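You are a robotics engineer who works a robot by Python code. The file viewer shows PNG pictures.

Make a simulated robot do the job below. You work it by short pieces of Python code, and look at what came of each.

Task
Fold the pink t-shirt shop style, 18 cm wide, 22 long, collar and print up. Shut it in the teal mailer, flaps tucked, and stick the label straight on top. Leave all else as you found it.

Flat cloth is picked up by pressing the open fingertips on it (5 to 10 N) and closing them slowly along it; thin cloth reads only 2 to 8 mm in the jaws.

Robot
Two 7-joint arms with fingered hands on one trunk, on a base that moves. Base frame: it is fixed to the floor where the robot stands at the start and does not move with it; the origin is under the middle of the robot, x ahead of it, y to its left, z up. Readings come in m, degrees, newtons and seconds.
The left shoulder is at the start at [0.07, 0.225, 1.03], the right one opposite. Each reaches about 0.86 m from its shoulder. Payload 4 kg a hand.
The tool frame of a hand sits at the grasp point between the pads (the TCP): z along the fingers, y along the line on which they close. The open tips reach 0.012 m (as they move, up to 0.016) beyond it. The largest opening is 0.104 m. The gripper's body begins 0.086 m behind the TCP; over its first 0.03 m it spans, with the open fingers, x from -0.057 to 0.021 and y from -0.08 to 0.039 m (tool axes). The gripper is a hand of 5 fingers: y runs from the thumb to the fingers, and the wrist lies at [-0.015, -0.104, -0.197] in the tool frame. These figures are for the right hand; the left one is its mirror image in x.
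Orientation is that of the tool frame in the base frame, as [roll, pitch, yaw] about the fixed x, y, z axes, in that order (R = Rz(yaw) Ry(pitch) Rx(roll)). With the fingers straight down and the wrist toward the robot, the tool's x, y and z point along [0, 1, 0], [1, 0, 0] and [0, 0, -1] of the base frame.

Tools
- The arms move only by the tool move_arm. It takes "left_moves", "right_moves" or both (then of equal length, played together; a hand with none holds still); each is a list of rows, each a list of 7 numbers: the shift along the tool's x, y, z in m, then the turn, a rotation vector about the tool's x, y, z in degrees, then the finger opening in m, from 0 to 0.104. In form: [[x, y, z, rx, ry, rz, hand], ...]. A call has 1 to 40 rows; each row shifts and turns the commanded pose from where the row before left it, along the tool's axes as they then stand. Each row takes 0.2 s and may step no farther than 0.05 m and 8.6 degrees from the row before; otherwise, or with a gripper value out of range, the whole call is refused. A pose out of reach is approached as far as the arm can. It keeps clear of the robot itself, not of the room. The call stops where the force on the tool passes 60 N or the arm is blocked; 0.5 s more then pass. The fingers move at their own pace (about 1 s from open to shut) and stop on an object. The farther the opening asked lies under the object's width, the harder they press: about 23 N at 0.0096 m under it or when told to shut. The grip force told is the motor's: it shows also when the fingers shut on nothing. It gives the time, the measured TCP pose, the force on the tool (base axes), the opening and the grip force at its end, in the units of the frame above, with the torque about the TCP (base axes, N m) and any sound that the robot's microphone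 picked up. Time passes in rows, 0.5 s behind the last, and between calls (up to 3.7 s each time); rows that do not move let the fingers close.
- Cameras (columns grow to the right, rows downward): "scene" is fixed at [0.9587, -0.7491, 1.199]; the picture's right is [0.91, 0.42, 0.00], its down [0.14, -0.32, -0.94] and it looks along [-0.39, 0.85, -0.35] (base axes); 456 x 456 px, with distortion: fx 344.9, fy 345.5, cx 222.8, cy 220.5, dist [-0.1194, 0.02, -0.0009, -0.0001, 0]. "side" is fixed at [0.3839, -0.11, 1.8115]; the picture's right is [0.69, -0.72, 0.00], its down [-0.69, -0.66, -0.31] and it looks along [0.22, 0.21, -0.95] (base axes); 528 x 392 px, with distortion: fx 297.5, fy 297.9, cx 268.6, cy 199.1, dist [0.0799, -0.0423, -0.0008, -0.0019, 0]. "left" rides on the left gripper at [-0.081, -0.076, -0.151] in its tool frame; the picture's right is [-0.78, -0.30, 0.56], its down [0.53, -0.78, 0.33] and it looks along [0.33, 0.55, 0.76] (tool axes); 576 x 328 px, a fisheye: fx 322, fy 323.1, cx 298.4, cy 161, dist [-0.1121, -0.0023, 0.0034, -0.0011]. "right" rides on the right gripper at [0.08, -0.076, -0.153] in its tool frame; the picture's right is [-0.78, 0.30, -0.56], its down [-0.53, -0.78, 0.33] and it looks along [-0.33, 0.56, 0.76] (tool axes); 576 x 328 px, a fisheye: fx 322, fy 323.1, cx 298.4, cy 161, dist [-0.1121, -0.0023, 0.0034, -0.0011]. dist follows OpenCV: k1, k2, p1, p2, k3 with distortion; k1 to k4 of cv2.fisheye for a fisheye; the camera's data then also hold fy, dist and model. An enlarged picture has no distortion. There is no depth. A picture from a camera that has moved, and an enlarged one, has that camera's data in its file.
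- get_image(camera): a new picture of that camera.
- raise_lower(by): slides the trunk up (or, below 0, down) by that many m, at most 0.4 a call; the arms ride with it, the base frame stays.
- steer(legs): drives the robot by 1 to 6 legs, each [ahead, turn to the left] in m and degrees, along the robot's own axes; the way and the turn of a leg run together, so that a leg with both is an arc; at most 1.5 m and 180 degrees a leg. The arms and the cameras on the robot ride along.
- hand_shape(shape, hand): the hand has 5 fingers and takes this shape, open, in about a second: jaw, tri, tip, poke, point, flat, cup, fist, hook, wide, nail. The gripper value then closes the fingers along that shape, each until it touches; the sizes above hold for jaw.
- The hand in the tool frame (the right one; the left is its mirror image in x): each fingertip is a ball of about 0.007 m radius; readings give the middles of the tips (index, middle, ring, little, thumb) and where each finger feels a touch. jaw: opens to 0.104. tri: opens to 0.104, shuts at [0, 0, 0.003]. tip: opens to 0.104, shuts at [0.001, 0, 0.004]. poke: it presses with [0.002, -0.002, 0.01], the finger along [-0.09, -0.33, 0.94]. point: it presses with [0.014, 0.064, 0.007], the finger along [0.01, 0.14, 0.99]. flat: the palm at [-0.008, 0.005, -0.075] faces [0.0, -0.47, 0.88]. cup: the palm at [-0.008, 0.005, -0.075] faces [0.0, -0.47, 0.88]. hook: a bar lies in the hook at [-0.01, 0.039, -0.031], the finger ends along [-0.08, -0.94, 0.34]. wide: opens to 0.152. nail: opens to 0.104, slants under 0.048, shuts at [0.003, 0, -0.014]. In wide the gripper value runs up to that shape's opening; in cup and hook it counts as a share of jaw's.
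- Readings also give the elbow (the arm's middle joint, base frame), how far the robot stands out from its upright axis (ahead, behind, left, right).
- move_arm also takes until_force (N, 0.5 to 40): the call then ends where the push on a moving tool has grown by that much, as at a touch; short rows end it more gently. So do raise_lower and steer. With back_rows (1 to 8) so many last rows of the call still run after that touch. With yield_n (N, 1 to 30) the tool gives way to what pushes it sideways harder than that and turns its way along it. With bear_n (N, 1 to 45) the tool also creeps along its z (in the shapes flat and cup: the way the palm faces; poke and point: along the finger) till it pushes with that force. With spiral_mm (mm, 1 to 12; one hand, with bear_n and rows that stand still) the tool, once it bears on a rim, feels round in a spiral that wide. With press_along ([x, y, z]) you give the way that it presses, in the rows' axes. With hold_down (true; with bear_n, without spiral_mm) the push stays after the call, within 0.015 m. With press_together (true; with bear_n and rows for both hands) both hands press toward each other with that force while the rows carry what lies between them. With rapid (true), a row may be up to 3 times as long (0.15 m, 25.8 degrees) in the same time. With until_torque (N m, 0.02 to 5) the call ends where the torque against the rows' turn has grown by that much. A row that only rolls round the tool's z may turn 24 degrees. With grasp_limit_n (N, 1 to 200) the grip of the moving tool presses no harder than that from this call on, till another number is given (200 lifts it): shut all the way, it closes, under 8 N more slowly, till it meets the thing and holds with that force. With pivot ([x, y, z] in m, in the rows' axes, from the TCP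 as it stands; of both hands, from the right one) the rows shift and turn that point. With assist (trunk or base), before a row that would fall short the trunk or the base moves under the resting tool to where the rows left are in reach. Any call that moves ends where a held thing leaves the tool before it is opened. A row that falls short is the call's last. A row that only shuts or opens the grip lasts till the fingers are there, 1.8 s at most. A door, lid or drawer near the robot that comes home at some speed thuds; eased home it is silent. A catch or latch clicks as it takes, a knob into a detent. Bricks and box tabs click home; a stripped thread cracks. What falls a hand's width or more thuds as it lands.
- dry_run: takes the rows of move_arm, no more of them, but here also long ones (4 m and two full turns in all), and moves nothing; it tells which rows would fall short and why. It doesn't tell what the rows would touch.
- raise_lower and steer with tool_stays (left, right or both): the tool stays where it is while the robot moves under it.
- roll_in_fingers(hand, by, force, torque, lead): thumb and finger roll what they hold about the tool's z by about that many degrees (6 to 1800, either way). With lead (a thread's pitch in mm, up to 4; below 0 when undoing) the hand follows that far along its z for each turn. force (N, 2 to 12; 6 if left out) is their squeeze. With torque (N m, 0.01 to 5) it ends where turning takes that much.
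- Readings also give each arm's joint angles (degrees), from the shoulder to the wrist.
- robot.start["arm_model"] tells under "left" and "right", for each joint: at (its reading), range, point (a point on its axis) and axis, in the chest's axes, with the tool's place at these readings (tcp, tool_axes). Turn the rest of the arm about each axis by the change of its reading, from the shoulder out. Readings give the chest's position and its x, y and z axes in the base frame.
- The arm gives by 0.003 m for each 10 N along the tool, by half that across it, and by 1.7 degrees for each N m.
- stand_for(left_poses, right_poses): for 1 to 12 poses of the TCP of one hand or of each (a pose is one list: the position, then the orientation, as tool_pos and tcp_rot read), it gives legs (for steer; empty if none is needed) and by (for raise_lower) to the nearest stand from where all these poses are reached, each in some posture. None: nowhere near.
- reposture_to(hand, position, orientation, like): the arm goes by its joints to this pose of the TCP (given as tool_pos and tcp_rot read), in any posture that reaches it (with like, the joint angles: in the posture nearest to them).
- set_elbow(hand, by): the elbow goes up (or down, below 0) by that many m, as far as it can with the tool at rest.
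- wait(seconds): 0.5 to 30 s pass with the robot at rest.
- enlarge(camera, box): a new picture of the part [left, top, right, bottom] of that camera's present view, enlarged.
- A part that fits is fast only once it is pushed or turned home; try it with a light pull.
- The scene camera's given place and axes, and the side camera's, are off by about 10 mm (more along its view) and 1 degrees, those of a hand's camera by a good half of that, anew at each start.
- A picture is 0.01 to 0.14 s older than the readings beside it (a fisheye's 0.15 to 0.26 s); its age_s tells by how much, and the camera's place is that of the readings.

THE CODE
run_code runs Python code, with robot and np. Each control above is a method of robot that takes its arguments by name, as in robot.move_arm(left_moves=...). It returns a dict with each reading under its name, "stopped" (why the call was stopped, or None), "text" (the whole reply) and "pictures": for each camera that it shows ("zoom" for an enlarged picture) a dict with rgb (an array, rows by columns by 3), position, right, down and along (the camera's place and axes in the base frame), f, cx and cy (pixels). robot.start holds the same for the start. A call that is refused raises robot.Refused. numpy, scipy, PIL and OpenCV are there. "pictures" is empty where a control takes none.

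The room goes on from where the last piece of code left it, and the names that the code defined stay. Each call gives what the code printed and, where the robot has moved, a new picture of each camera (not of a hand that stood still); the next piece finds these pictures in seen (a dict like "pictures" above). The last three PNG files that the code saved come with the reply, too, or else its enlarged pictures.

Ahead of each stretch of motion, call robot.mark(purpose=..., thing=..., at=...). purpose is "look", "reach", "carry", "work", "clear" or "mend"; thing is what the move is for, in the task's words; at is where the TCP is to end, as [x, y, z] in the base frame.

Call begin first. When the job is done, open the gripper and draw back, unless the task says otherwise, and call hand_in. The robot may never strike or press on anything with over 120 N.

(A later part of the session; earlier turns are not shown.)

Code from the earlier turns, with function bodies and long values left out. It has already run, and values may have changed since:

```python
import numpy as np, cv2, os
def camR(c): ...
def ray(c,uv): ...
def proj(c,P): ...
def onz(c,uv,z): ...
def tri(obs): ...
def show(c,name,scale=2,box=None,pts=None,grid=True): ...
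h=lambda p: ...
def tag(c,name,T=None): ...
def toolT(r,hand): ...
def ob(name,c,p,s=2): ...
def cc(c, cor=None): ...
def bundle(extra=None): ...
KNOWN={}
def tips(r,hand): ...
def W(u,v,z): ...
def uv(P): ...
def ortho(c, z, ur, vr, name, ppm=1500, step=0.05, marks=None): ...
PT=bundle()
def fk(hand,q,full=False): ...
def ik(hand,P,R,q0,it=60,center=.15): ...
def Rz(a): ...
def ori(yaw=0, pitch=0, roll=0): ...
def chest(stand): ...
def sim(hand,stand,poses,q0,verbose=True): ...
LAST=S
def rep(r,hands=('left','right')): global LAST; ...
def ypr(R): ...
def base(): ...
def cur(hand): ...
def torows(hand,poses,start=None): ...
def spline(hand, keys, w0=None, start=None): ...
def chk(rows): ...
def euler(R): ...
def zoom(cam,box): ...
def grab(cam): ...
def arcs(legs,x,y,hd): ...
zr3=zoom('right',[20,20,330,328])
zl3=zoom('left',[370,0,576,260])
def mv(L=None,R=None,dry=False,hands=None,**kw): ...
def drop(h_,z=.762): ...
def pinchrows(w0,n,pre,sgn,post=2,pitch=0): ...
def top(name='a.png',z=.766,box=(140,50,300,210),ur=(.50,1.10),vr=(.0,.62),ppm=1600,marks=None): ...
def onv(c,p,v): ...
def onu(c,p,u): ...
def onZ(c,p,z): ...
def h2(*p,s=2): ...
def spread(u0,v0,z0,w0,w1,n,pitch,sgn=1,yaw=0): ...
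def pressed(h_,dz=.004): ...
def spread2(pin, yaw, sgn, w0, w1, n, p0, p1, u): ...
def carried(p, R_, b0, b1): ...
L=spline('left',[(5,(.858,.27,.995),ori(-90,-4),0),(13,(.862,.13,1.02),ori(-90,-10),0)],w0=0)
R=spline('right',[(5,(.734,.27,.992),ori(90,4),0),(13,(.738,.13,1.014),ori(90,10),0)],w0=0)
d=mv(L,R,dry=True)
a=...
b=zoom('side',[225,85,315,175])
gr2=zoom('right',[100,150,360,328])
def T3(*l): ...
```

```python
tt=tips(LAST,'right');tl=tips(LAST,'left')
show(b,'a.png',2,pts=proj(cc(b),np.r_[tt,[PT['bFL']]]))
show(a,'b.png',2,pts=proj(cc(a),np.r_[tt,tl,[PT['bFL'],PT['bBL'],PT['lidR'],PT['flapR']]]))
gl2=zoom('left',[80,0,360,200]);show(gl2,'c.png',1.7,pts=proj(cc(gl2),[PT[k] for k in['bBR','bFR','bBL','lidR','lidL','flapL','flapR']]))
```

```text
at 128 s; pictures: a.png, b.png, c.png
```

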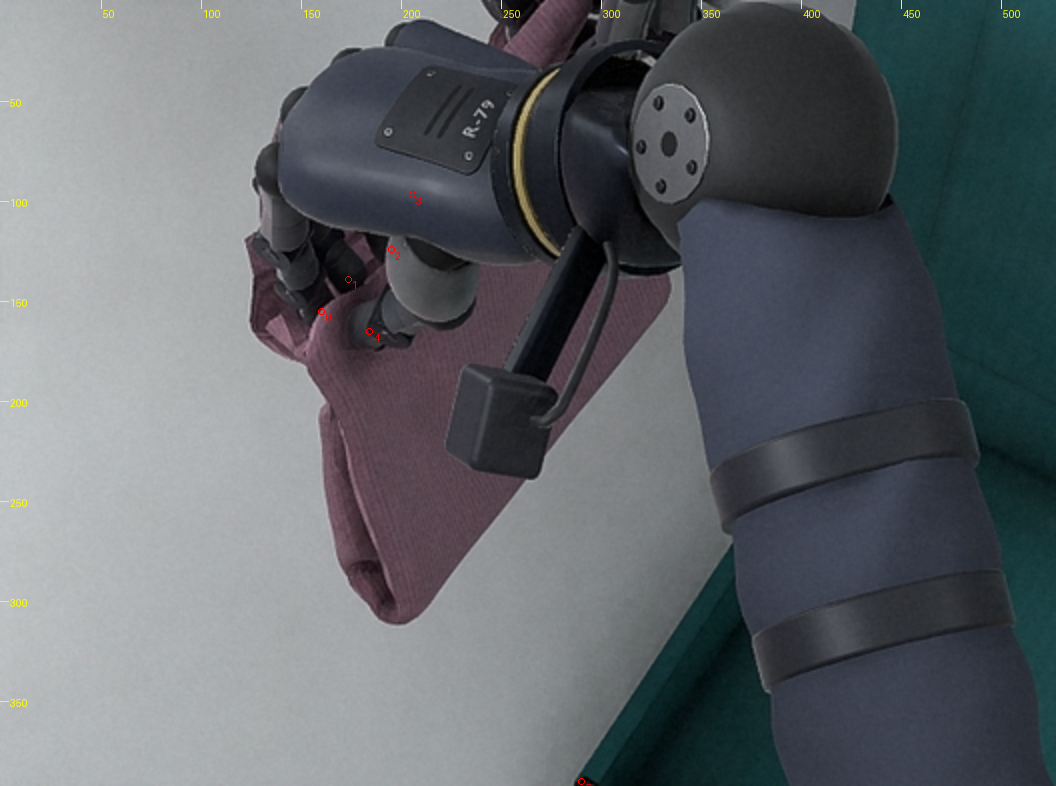

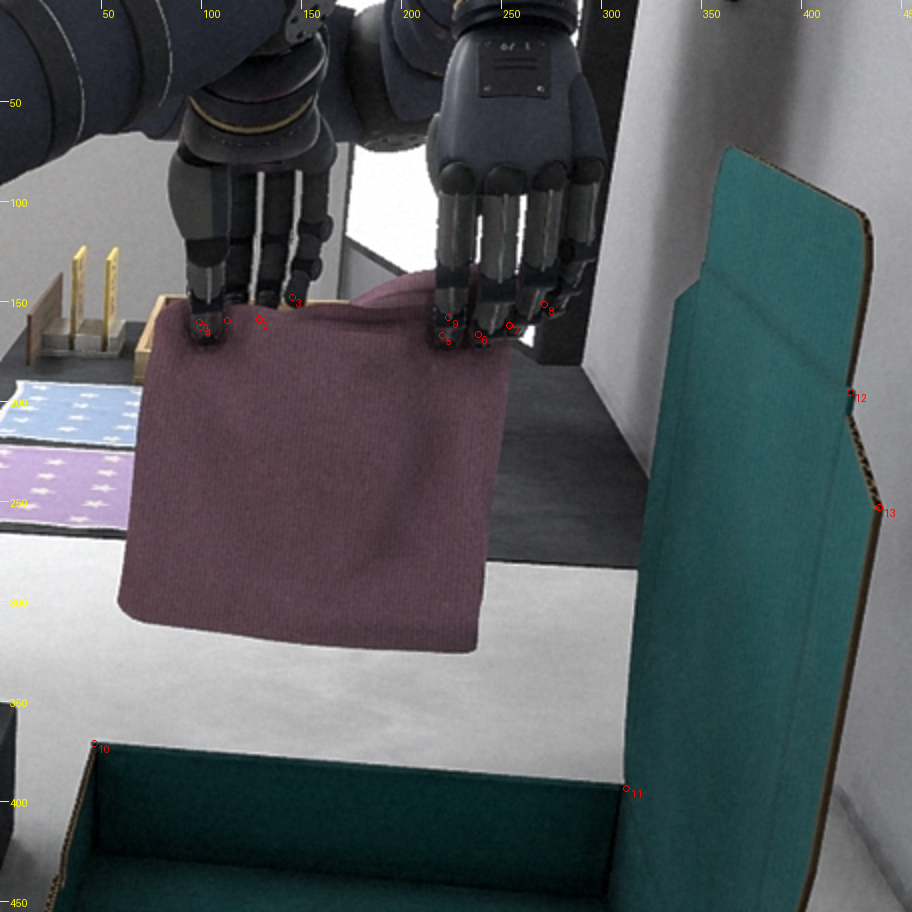

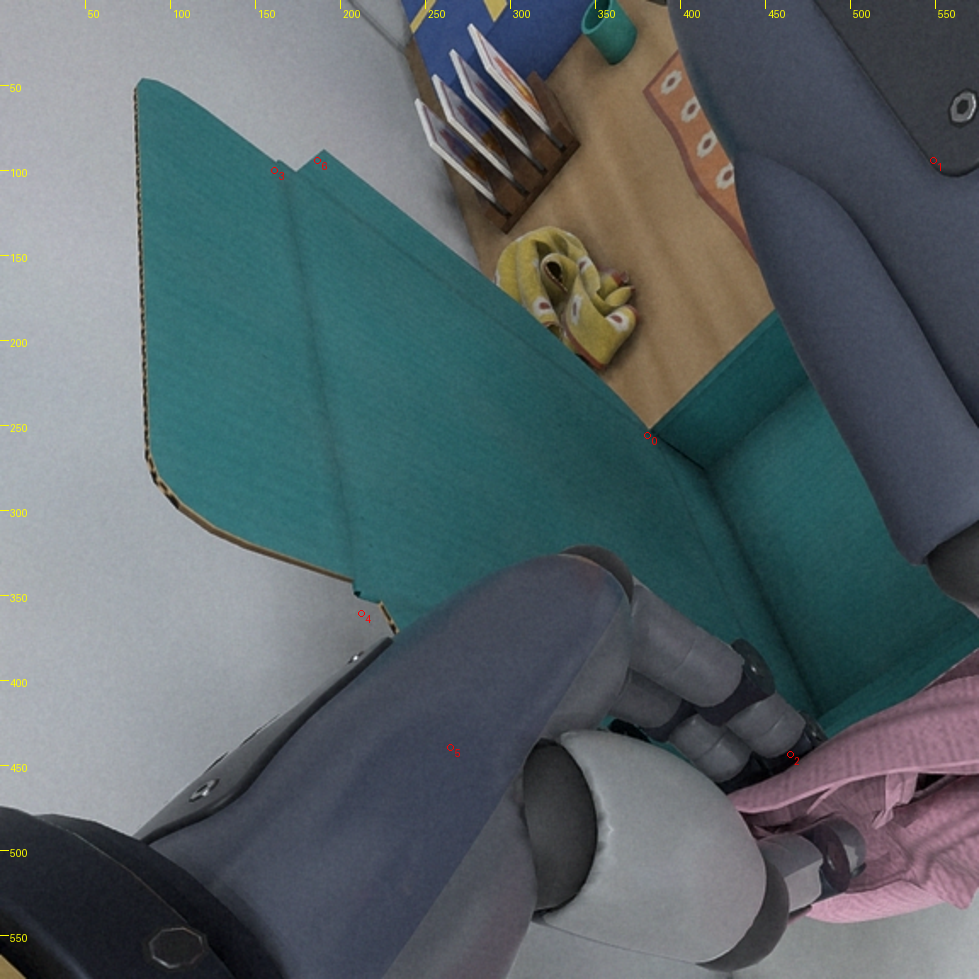

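```python
KNOWN['rT2']=(tt[4],.001);ob('rT2',a,(206,329));ob('rT2',b,(370,330));ob('rT2',gr2,(765,338),1.7)
KNOWN['lI2']=(tl[0],.0012);ob('lI2',a,(450,333))
KNOWN['lM2']=(tl[1],.0012);ob('lM2',a,(488,331))
ob('bFL',gr2,(73,885),1.7);ob('lidR',gl2,(279,160),1.7);ob('flapR',gl2,(324,151),1.7);ob('lidL',gl2,(355,595),1.7)
for n,p in zip(['hemN','hemF','apN'],[(459,736),(568,525),(124,598)]): ob(n,zr3,p)
for n,p in zip(['hemF','apN','apF','sfL','slU'],[(1006,265),(1072,865),(574,584),(564,551),(1100,1131)]): ob(n,zl3,p)
PT=bundle()
for k,v in PT.items():
    if k[0] in 'bl' or k.startswith('flap'): print(k,uv(v))
print(T3((a,(120,605),2),(b,(395,622),2),(gr2,(343,530),1.7)))
print(T3((a,(476,651),2),(b,(668,290),2),(gr2,(840,790),1.7)))
```

```text
side [-0.0012  0.0001 -0.0022] [-0.6034 -0.5753  0.3726]
scene [ 0.0006 -0.0077  0.0063] [ 0.0152 -0.1435  0.3348]
left [ 0.0006  0.0069 -0.0057] [-0.4716 -0.383   0.3787]
right [-0.0015  0.0063  0.0116] [-0.4925  0.3015 -0.4565]
zt [0.7603 0.76  ] rms 0.4572025824354983
labTL [0.6305 0.005  0.8355]
labTR [ 0.6309 -0.0712  0.8356]
labBR [ 0.517  -0.0715  0.8351]
labBL [0.5165 0.0045 0.8357]
bFRb [ 0.6996 -0.267   0.7615]
bFLb [0.6989 0.0149 0.7608]
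bFL [0.6966 0.0156 0.82  ]
bBR [ 0.9538 -0.2651  0.8207]
bFR [ 0.6996 -0.2666  0.8206]
bBL [0.9532 0.0144 0.8187]
lidR [ 0.9535 -0.2545  1.0689]
lidL [0.9533 0.0051 1.0688]
flapR [ 0.9544 -0.3024  1.0448]
flapL [0.9518 0.0529 1.0459]
lI [0.5628 0.3215 0.9622]
lM [0.5675 0.3383 0.961 ]
lR [0.5716 0.3543 0.9654]
lI2 [0.8589 0.1208 1.0139]
lM2 [0.877  0.1231 1.015 ]
(array([0.7025, 0.1008, 0.8662]), array([0.0009, 0.0019, 0.0023]))
(array([0.8886, 0.0867, 0.8624]), array([0.0055, 0.0025, 0.0058]))
at 128 s; pictures: none, as the robot has not moved
```

```python
robot.mark(purpose='carry',thing='pink t-shirt',at=W(.818,.0,.93).tolist())
L=spline('left',[(5,(.876,.05,1.015),ori(-90,-11,3),0),(8,(.880,.020,.995),ori(-90,-12,5),0),(13,(.880,.010,.942),ori(-90,-14,5),0),(15,(.880,.002,.930),ori(-90,-14,5),0)],w0=0)
R=spline('right',[(5,(.752,.05,1.008),ori(90,11,-3),0),(8,(.756,.020,.988),ori(90,12,-5),0),(13,(.756,.010,.935),ori(90,14,-5),0),(15,(.756,.002,.923),ori(90,14,-5),0)],w0=0)
d=mv(L,R,dry=True)
if 'every row' in d['text']:
    mv(L,R)
    a=zoom('scene',[240,160,400,320]);show(a,'c.png',2)
    b=zoom('side',[260,100,380,220]);show(b,'a.png',2)
    gr2=zoom('right',[60,100,380,328]);show(gr2,'b.png',1.7)
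```

```text
[(15, np.float64(0.02), np.float64(0.9)), (15, np.float64(0.02), np.float64(0.9))]
every row is in reach
left fingertips at the last pose, as now bent (base frame): [[0.859, 0.169, 0.923], [0.875, 0.173, 0.925], [0.889, 0.18, 0.931], [0.904, 0.178, 0.944], [0.858, 0.184, 0.93]]
right fingertips at the last pose, as now bent (base frame): [[0.733, 0.167, 0.921], [0.749, 0.168, 0.922], [0.765, 0.164, 0.926], [0.78, 0.166, 0.94], [0.739, 0.149, 0.919]]
[(15, np.float64(0.02), np.float64(0.9)), (15, np.float64(0.02), np.float64(0.9))]
t=131.4 stopped: None
l uvz [0.8797 0.0017 0.9298] ypr [-90.2 -13.9   5. ] F [2.1 3.9 2.9] w 0.0058 gf 17.7 q [ 70  46 -62 104  75 -83  -1]
r uvz [0.7556 0.0018 0.923 ] ypr [90.2 13.8 -4.8] F [-0.  -0.7 -5.8] w 0.0042 gf 15.5 q [ 70  12 -70  82 112 -75 -67]
  | left joints allow a turn about the tool's z of: [160.0, -100.0]
  | right joints allow a turn about the tool's z of: [210.0, -90.0]
at 132 s; pictures: scene, right, left, side, c.png, a.png, b.png
```

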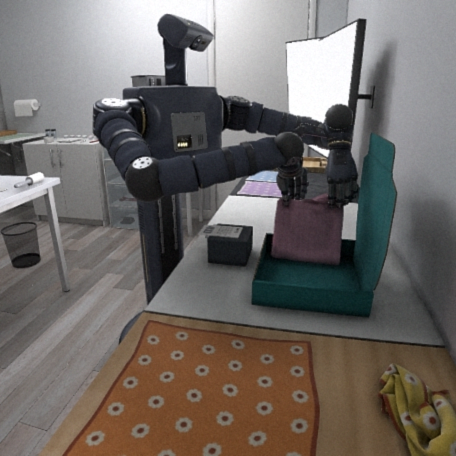

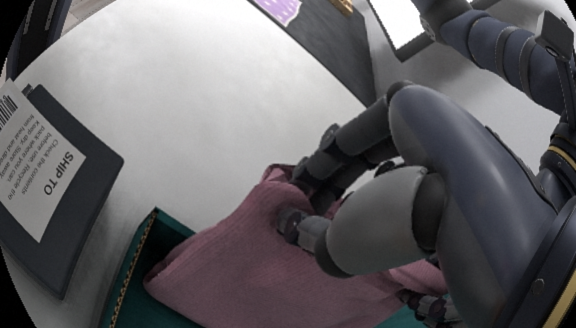

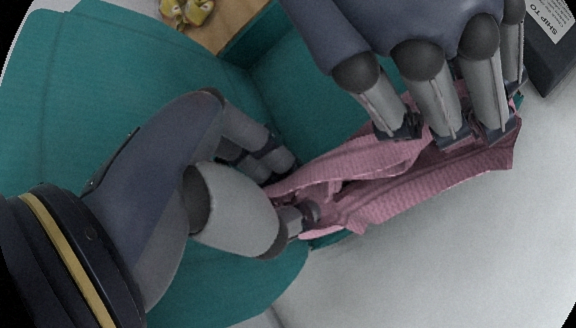

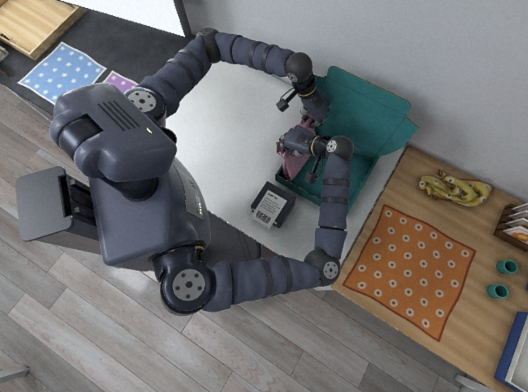

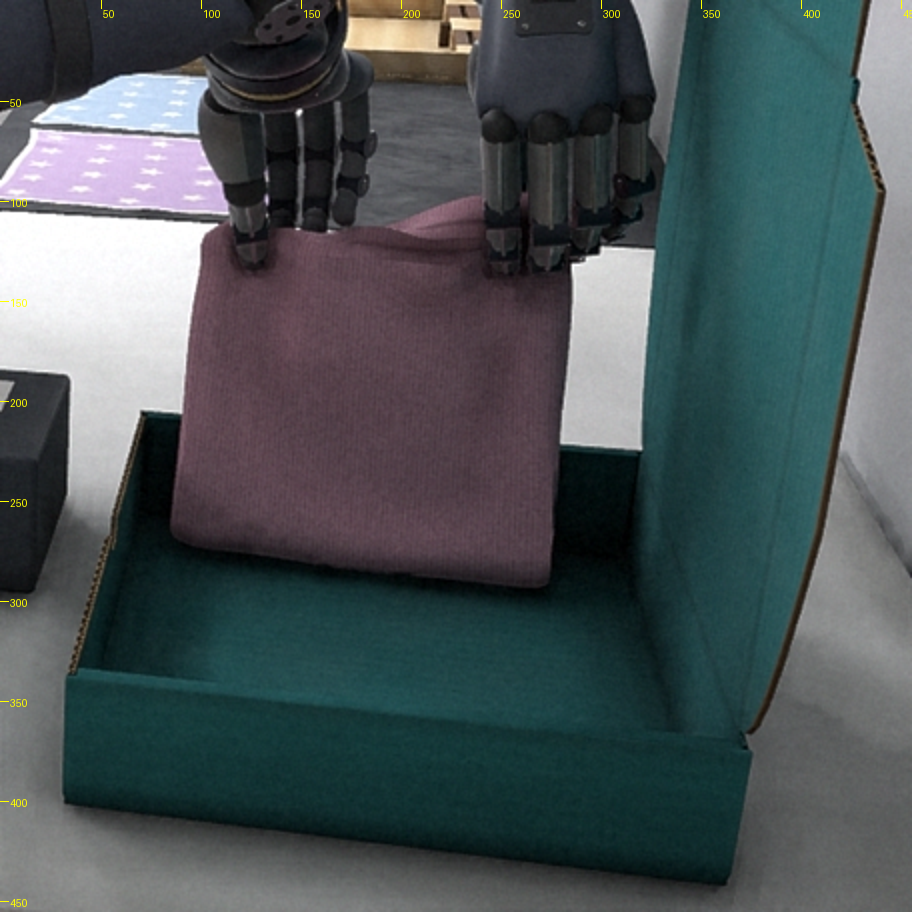

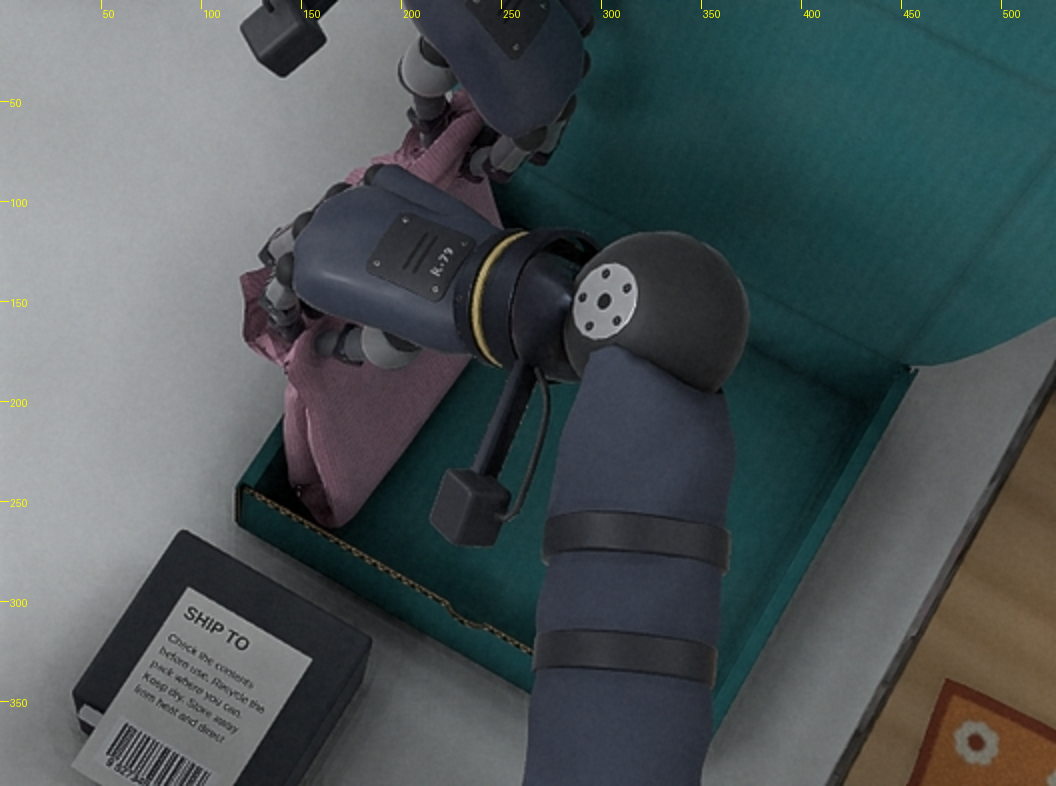

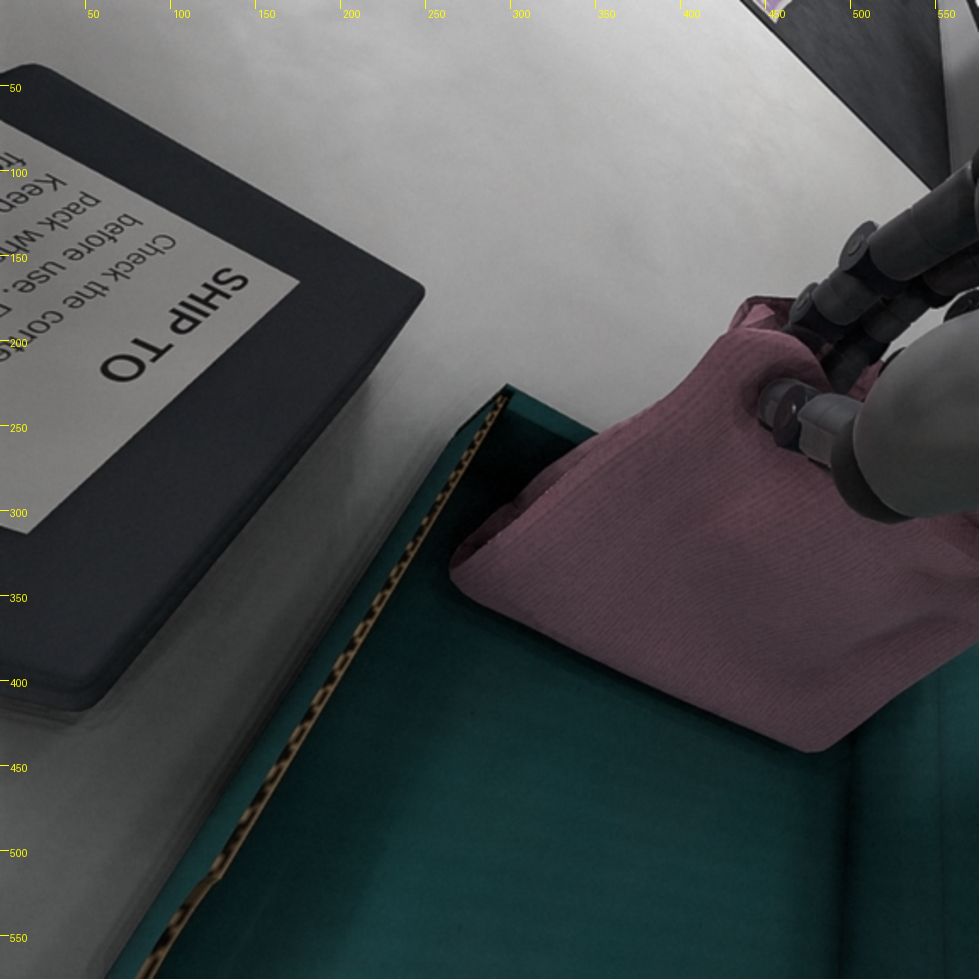

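```python
print(T3((a,(173,532),2),(b,(333,526),2),(gr2,(450,572),1.7)))
print(T3((a,(546,584),2),(gr2,(815,750),1.7)))
print(onZ(gr2,h2((300,282),(27,533),s=1.7),.8355),onZ(gr2,h2((507,385),s=1.7),.82))
ob('labTL',gr2,(300,282),1.7);ob('labTR',gr2,(27,533),1.7);ob('bFL',gr2,(507,385),1.7)
```

```text
(array([ 0.7222, -0.0355,  0.7752]), array([0.0008, 0.002 , 0.0023]))
(array([ 0.9074, -0.0537,  0.7784]), array([0.0044, 0.0044]))
[[ 0.6322  0.0027  0.8355]
 [ 0.6321 -0.0735  0.8355]] [[0.6999 0.0138 0.82  ]]
at 132 s; pictures: none, as the robot has not moved
```

```python
robot.mark(purpose='mend',thing='pink t-shirt',at=W(.818,-.10,.885).tolist())
def both(keys,dz=.006):
    return (spline('left',[(n,(.880,v,z+dz/2),ori(-90,-14,5),0) for n,v,z in keys],w0=0),spline('right',[(n,(.756,v,z-dz/2),ori(90,14,-5),0) for n,v,z in keys],w0=0))
L,R=both([(4,.015,.99),(8,.075,1.0),(11,.072,.972),(16,-.02,.945),(22,-.10,.885)])
d=mv(L,R,dry=True)
if 'every row' in d['text']:
    mv(L,R)
    a=zoom('scene',[240,160,400,320]);show(a,'c.png',2)
    b=zoom('side',[260,100,380,220]);show(b,'a.png',2)
    gr2=zoom('right',[100,20,400,300]);show(gr2,'b.png',1.7)
```

```text
[(22, np.float64(0.024), np.float64(0.1)), (22, np.float64(0.024), np.float64(0.1))]
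every row is in reach
left fingertips at the last pose, as now bent (base frame): [[0.88, 0.069, 0.881], [0.897, 0.074, 0.883], [0.91, 0.081, 0.89], [0.926, 0.079, 0.902], [0.88, 0.085, 0.889]]
right fingertips at the last pose, as now bent (base frame): [[0.754, 0.067, 0.879], [0.77, 0.068, 0.881], [0.786, 0.064, 0.885], [0.801, 0.066, 0.898], [0.76, 0.049, 0.878]]
[(22, np.float64(0.024), np.float64(0.1)), (22, np.float64(0.024), np.float64(0.1))]
t=136.6 stopped: None
l uvz [ 0.8806 -0.1001  0.8884] ypr [-89.9 -14.1   5. ] F [1.6 4.7 2.2] w 0.0058 gf 17.8 q [ 71  30 -67  85  68 -79  -2]
r uvz [ 0.7562 -0.0998  0.881 ] ypr [90.1 14.4 -5.1] F [ 0.8 -0.4 -5.2] w 0.0042 gf 16.1 q [ 67  17 -68  70 115 -83 -84]
  | left joints allow a turn about the tool's z of: [80.0, -100.0]
  | right joints allow a turn about the tool's z of: [220.0, -90.0]
at 137 s; pictures: scene, right, left, side, c.png, a.png, b.png
```

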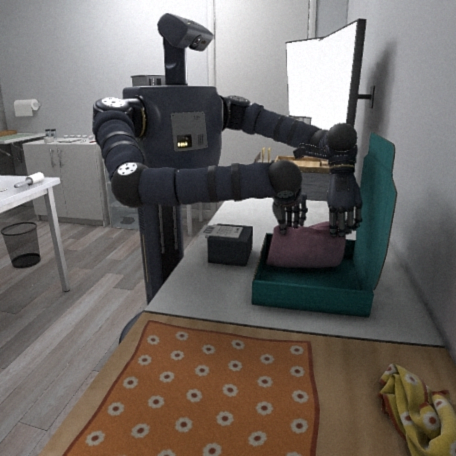

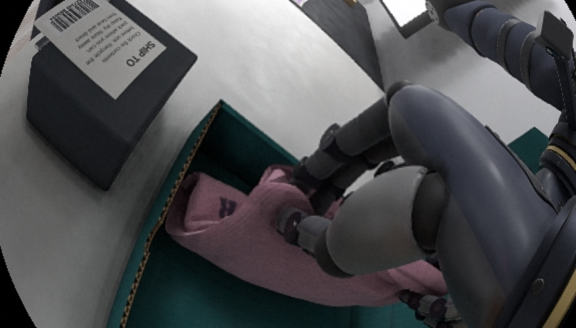

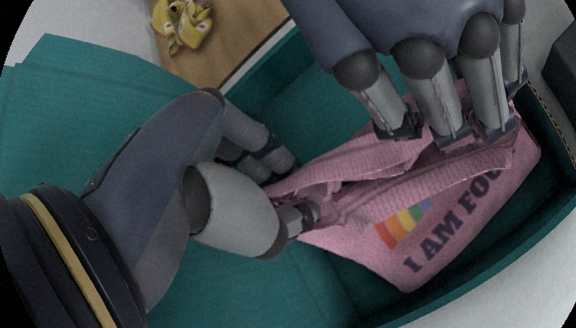

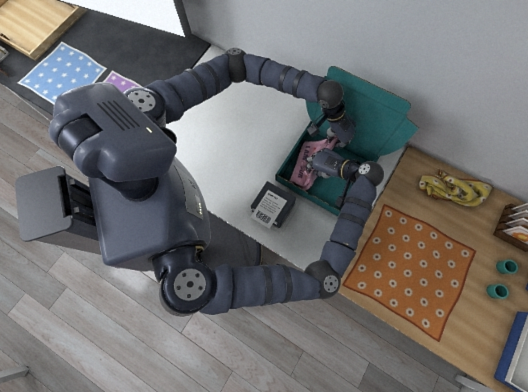

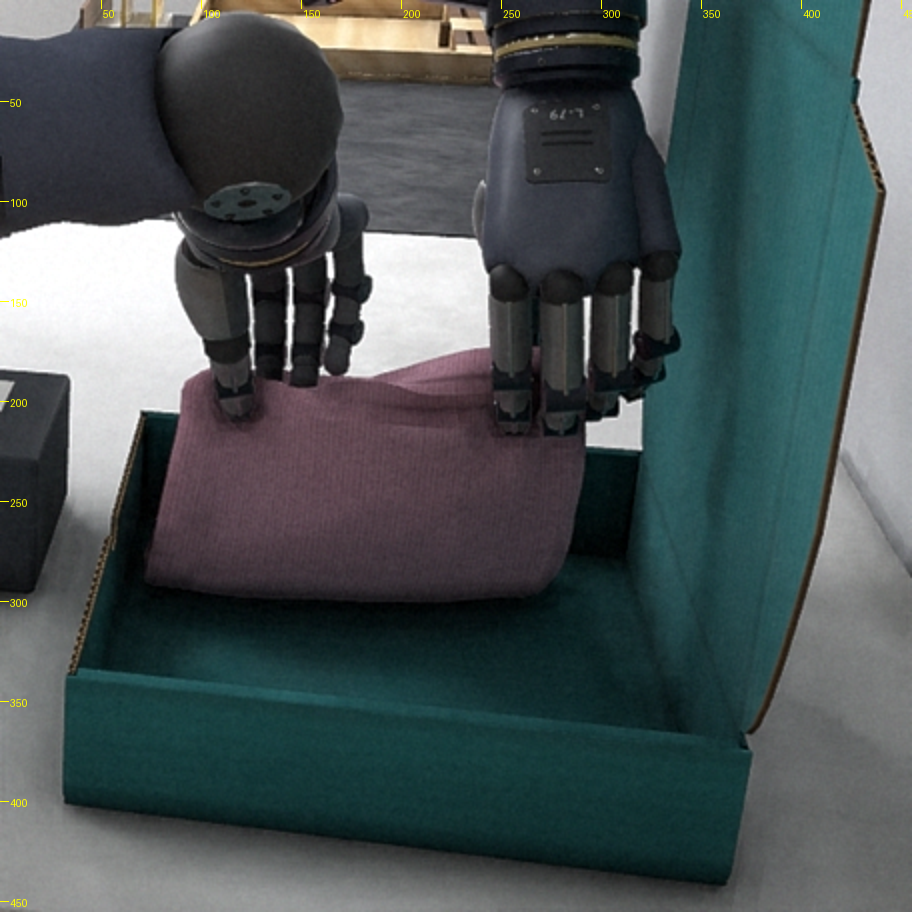

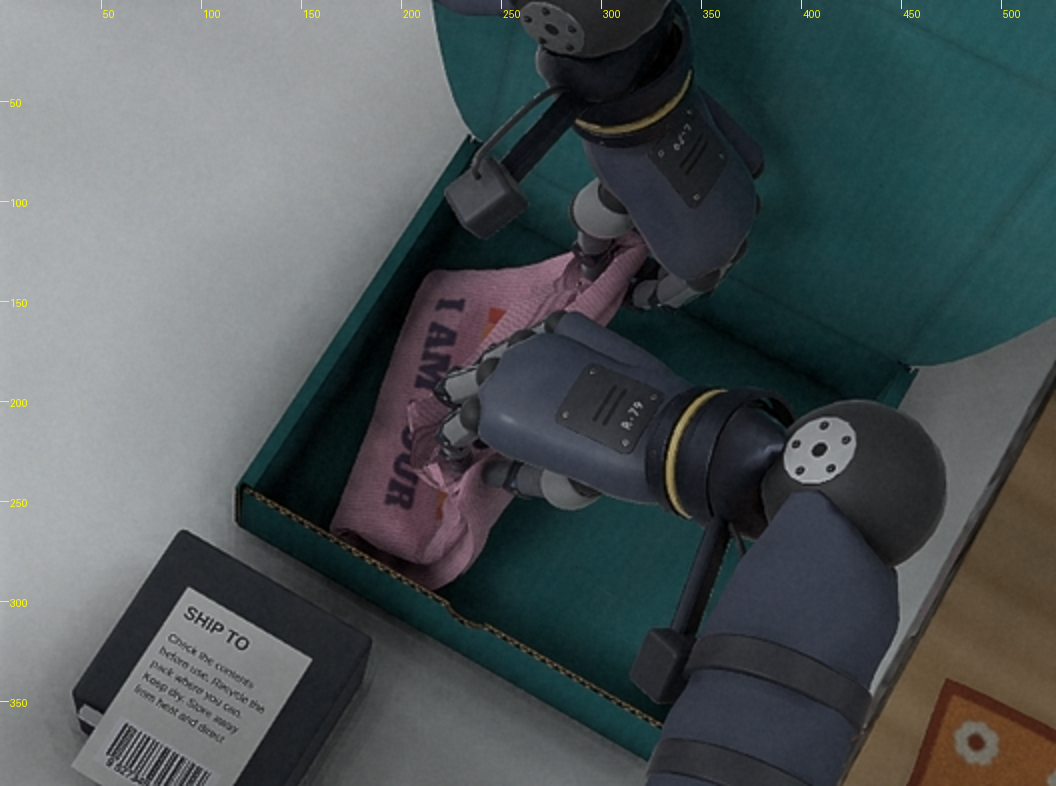

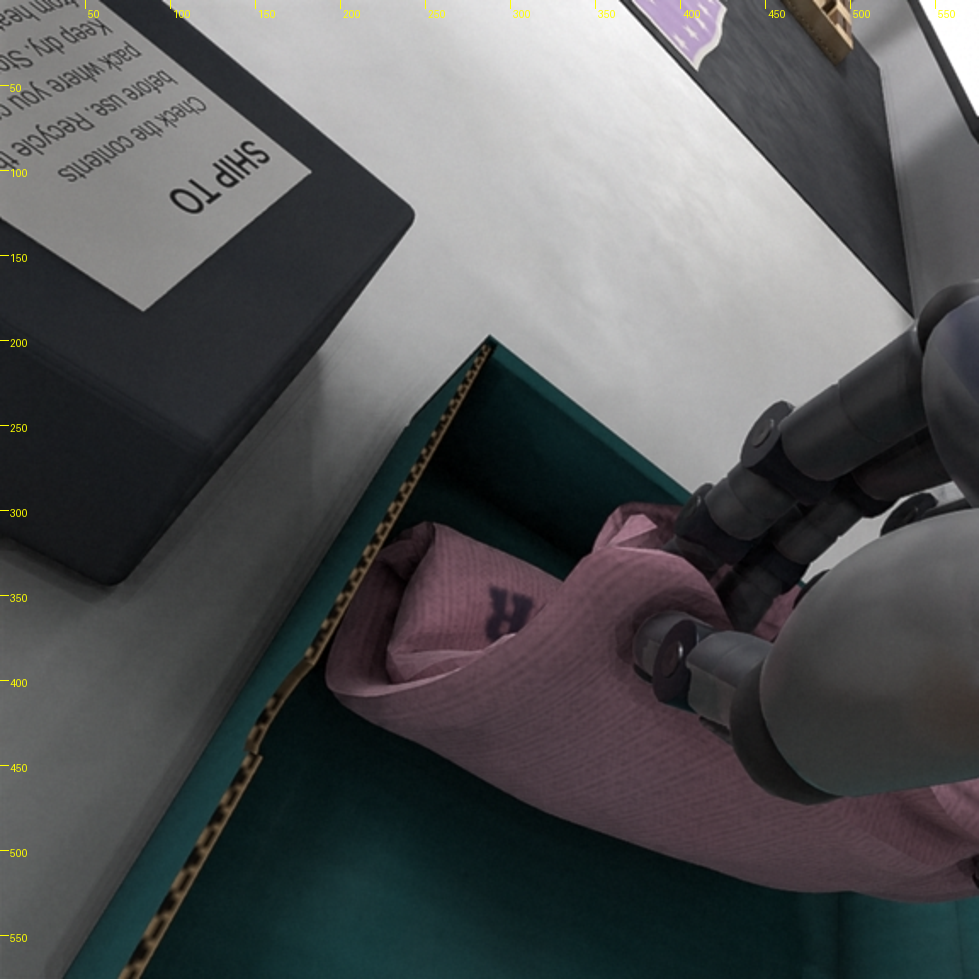

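```python
gl2=zoom('left',[280,80,576,328]);show(gl2,'c.png',1.7)
ortho(b,.785,(.66,.98),(-.29,.05),'a.png',ppm=3000,step=.02)
ortho(gl2,.785,(.66,.98),(-.29,.05),'b.png',ppm=3000,step=.02)
print(T3((b,(333,527),2),(gr2,(430,523),1.7)))
```

```text
(array([ 0.7203, -0.0344,  0.7796]), array([0.0007, 0.0007]))
at 137 s; pictures: c.png, a.png, b.png
```

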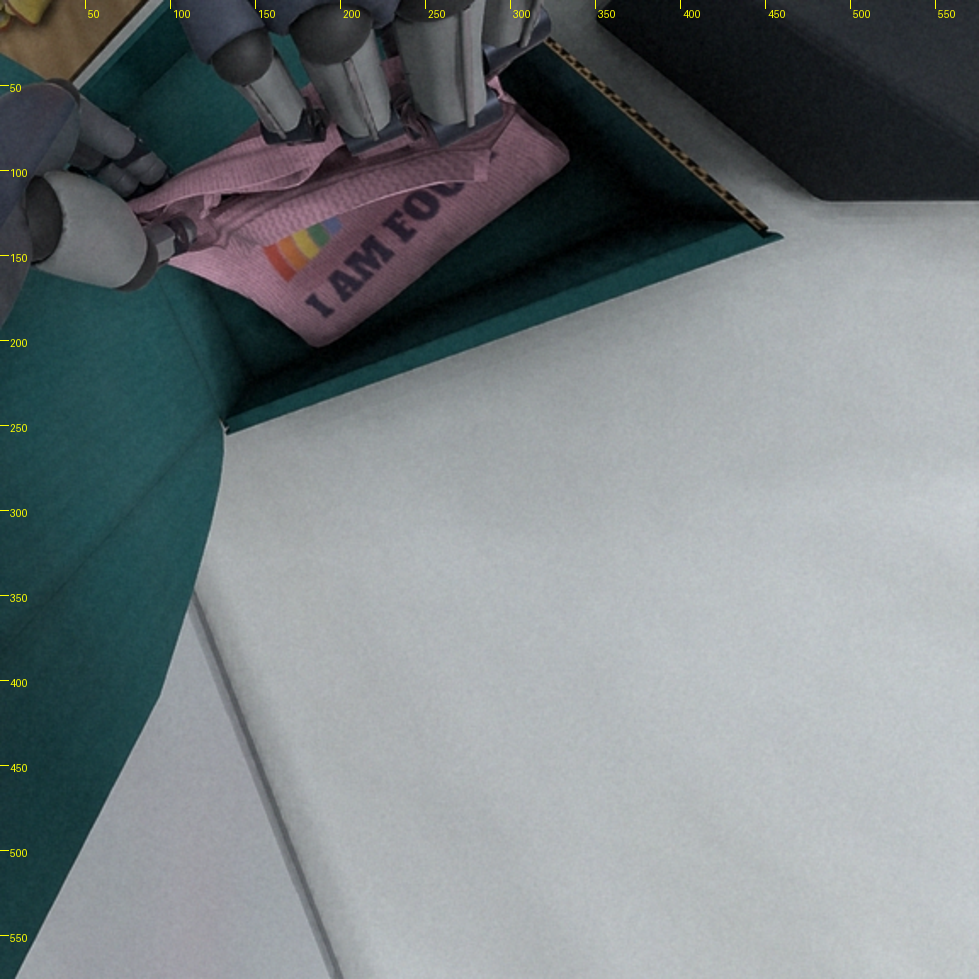

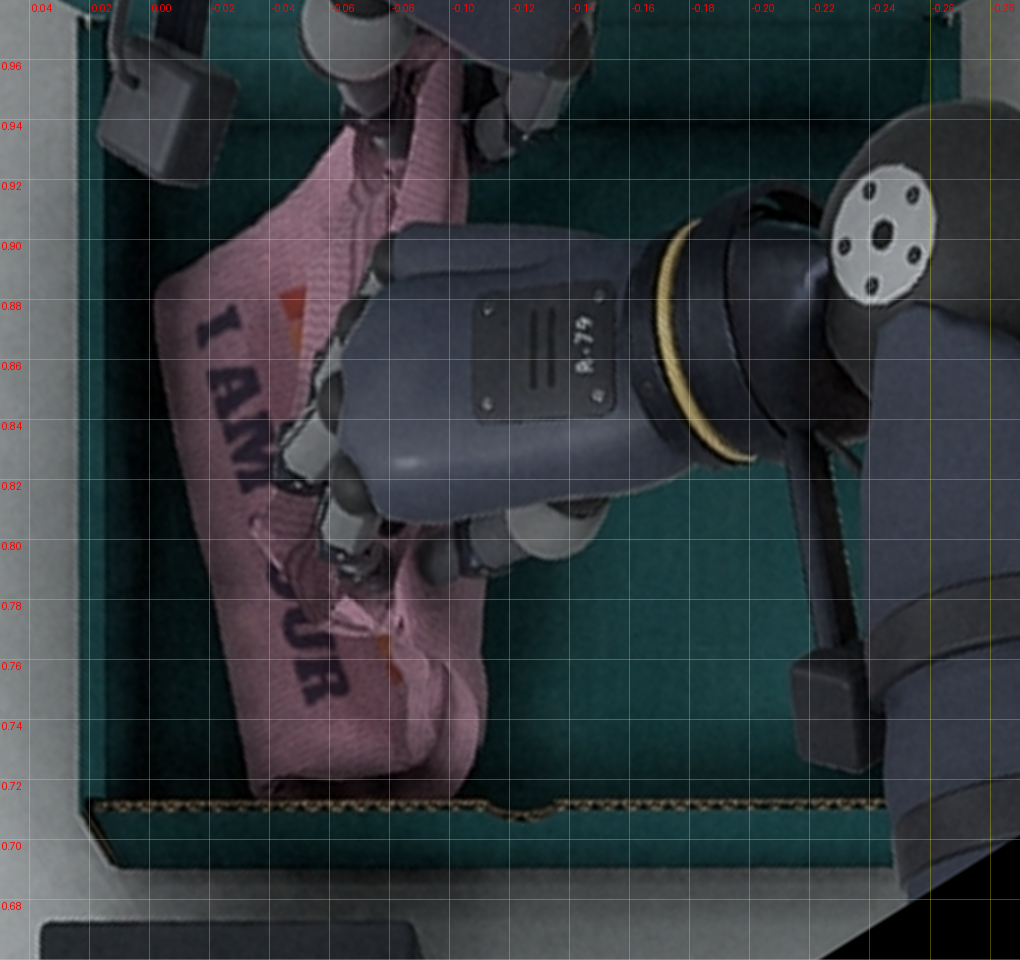

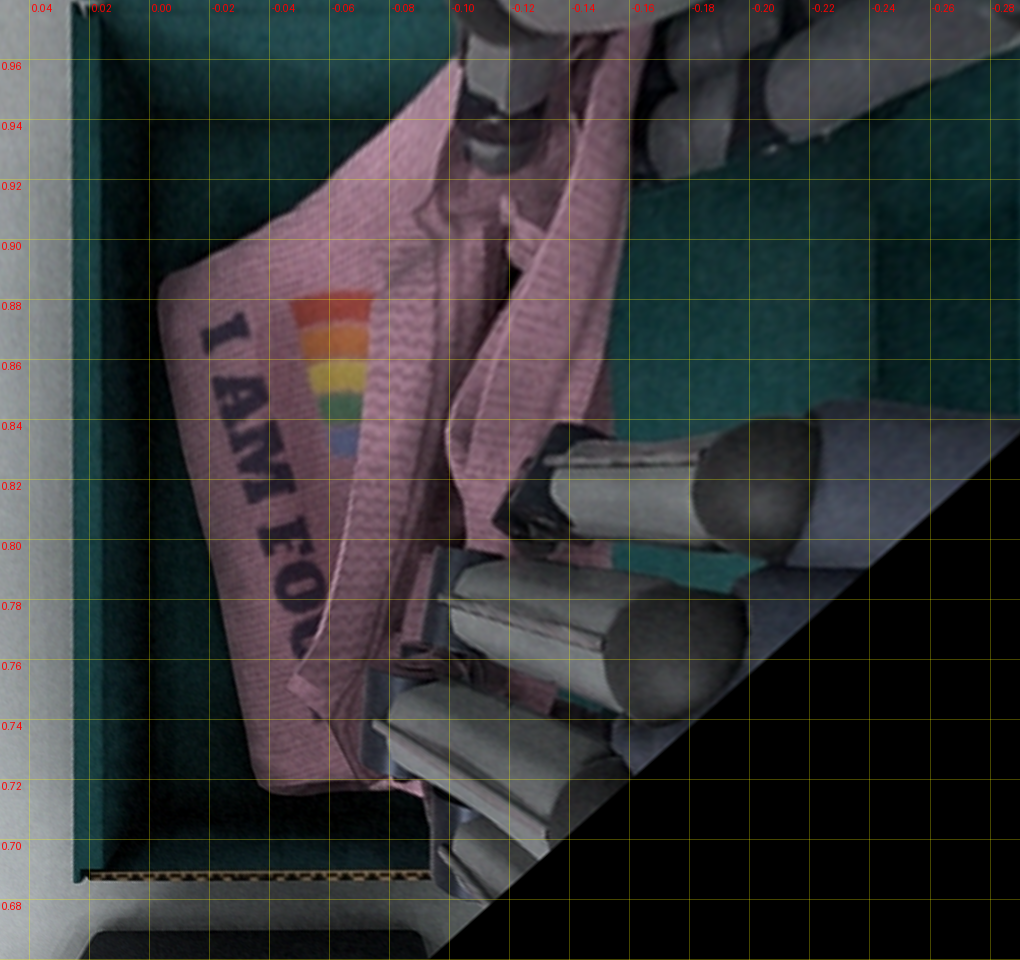

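```python
robot.mark(purpose='mend',thing='pink t-shirt',at=W(.82,-.045,.932).tolist())
L=spline('left',[(4,(.882,-.078,.918),ori(-90,-14,5),0),(8,(.883,-.050,.934),ori(-90,-14,5),0)],w0=0)
R=spline('right',[(4,(.758,-.072,.916),ori(90,14,-5),0),(8,(.759,-.040,.932),ori(90,14,-5),0)],w0=0)
mv(L,R)
a=zoom('scene',[240,160,400,320]);show(a,'c.png',2)
b=zoom('side',[260,100,380,220]);ortho(b,.775,(.66,.98),(-.29,.05),'a.png',ppm=3000,step=.02)
gl2=zoom('left',[240,60,520,328]);ortho(gl2,.775,(.66,.98),(-.29,.05),'b.png',ppm=3000,step=.02)
```

```text
[(8, np.float64(0.01), np.float64(0.1)), (8, np.float64(0.013), np.float64(0.2))]
t=139.0 stopped: None
l uvz [ 0.8834 -0.0499  0.9341] ypr [-89.9 -14.    4.9] F [1.2 2.  2.3] w 0.0058 gf 17.8 q [ 72  38 -63  95  72 -84  -1]
r uvz [ 0.759  -0.0394  0.9328] ypr [90.  13.9 -5. ] F [ 1.4 -3.2 -4.3] w 0.0042 gf 15.9 q [ 71  14 -68  79 115 -79 -71]
  | left joints allow a turn about the tool's z of: [100.0, -90.0]
  | right joints allow a turn about the tool's z of: [220.0, -80.0]
at 139 s; pictures: scene, right, left, side, c.png, a.png, b.png
```

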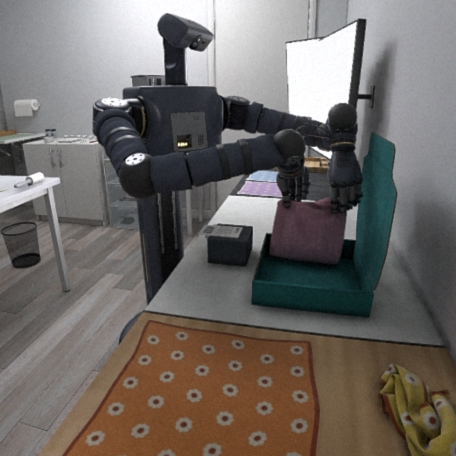

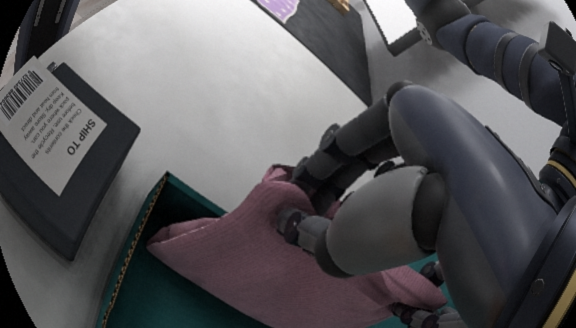

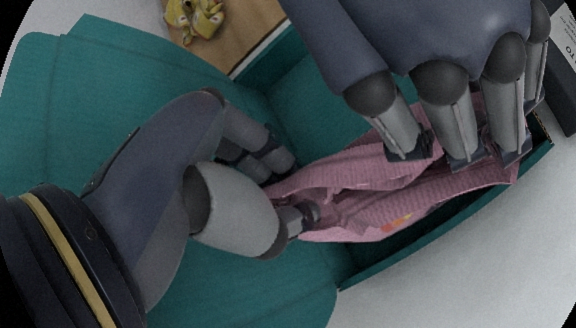

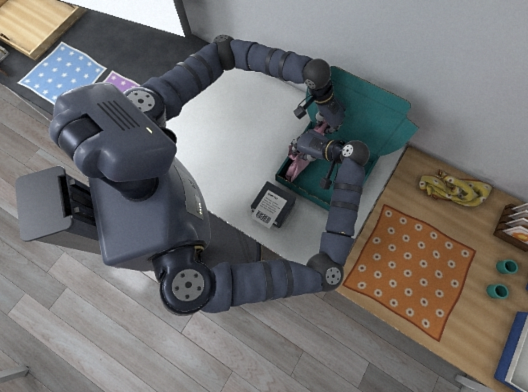

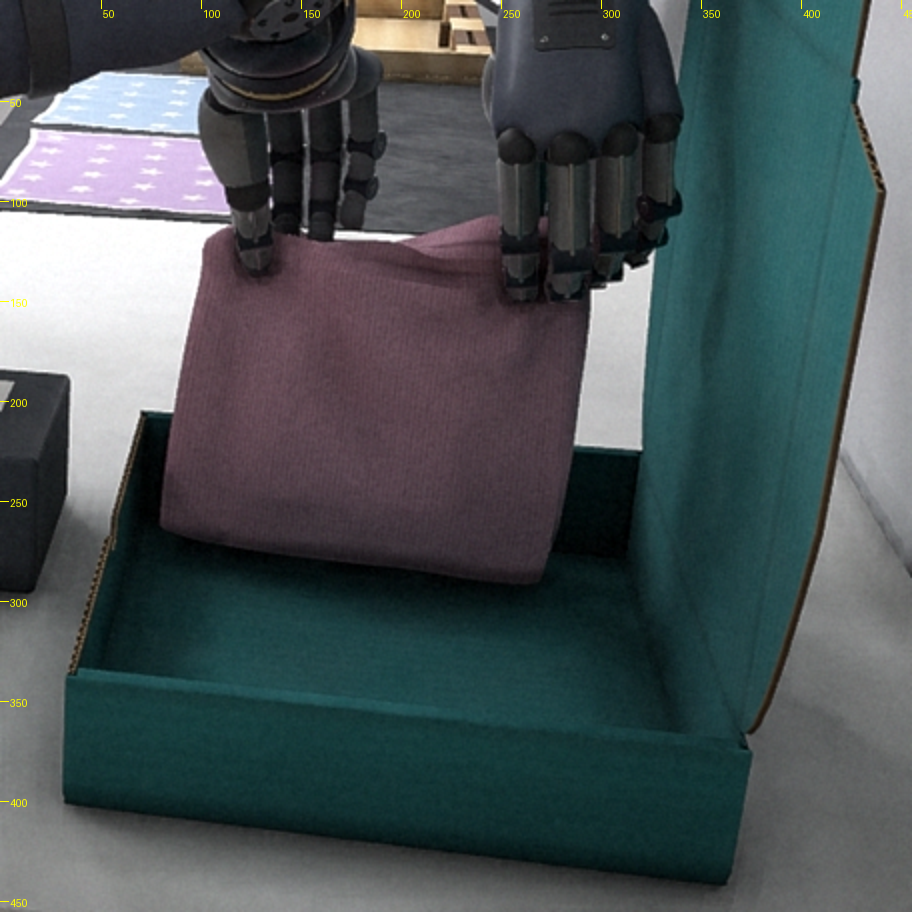

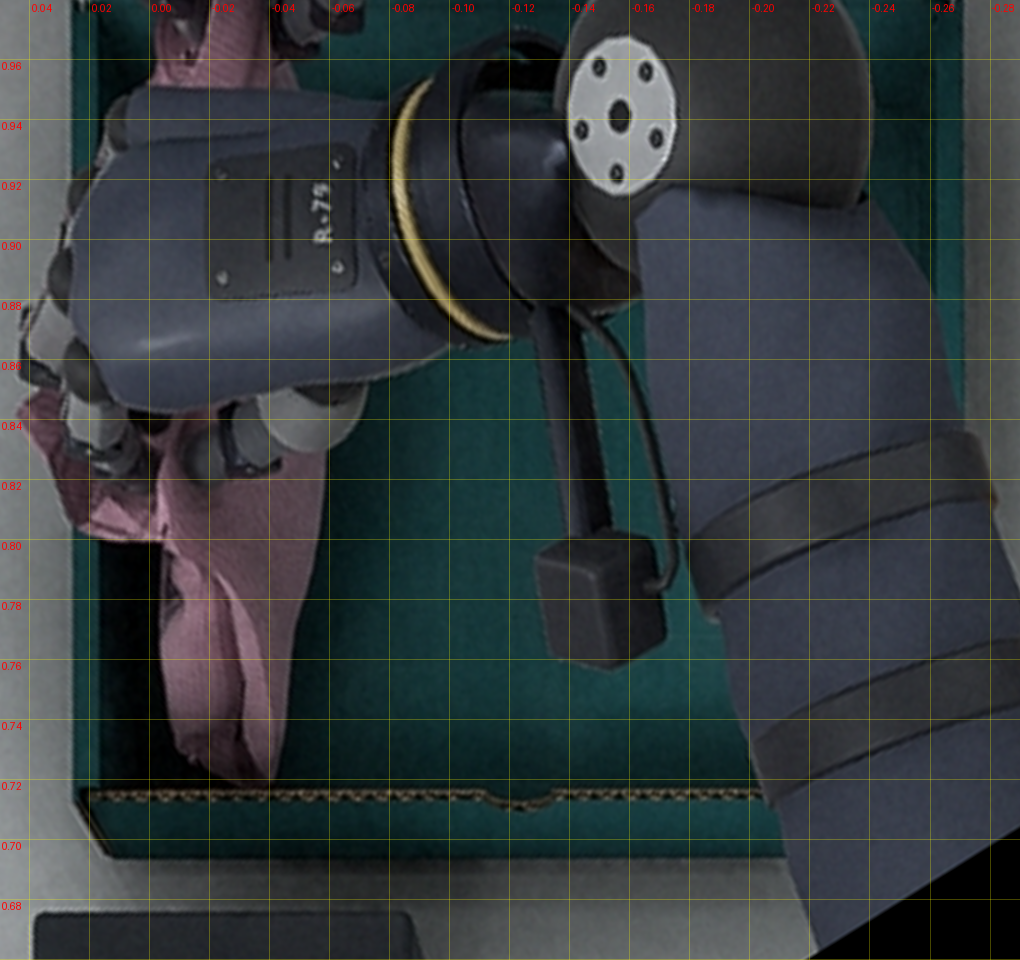

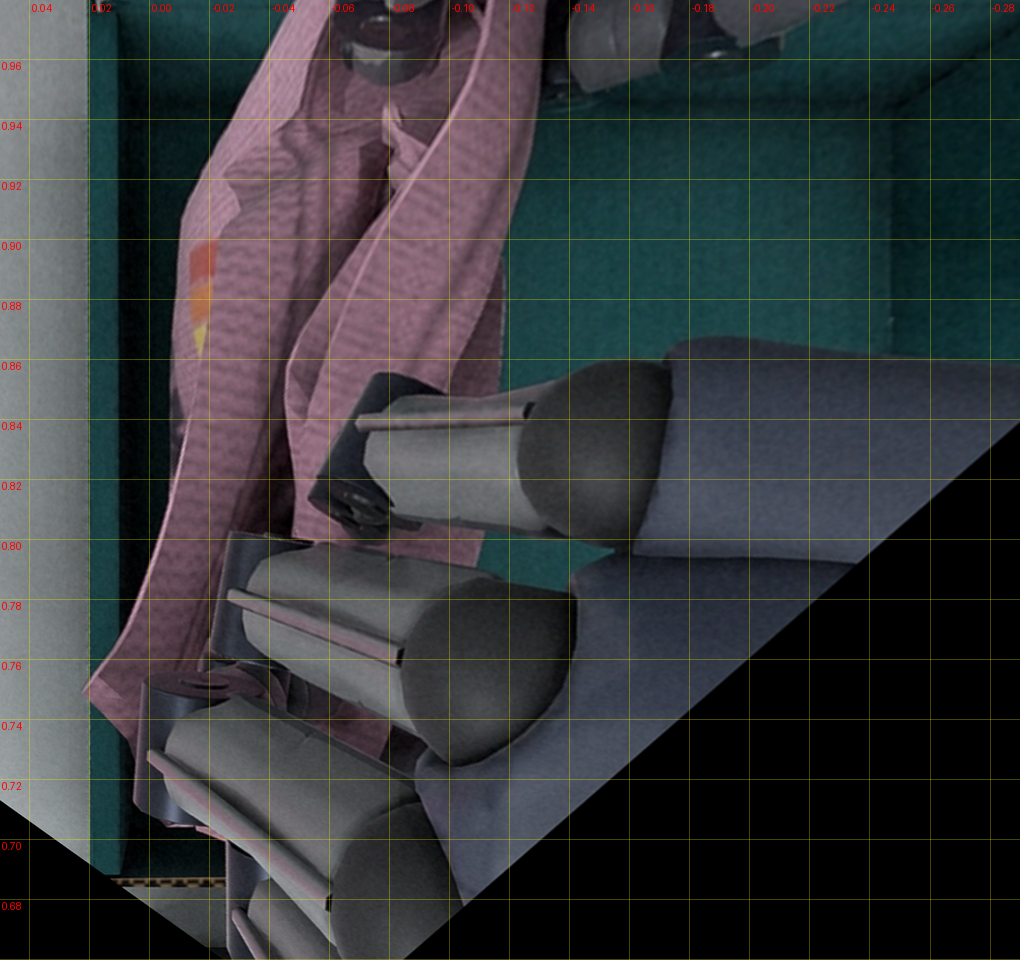

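```python
gr2=zoom('right',[110,120,400,328]);show(gr2,'b.png',1.7)
b=zoom('side',[270,130,340,200]);show(b,'a.png',2)
```

```text
at 139 s; pictures: b.png, a.png
```

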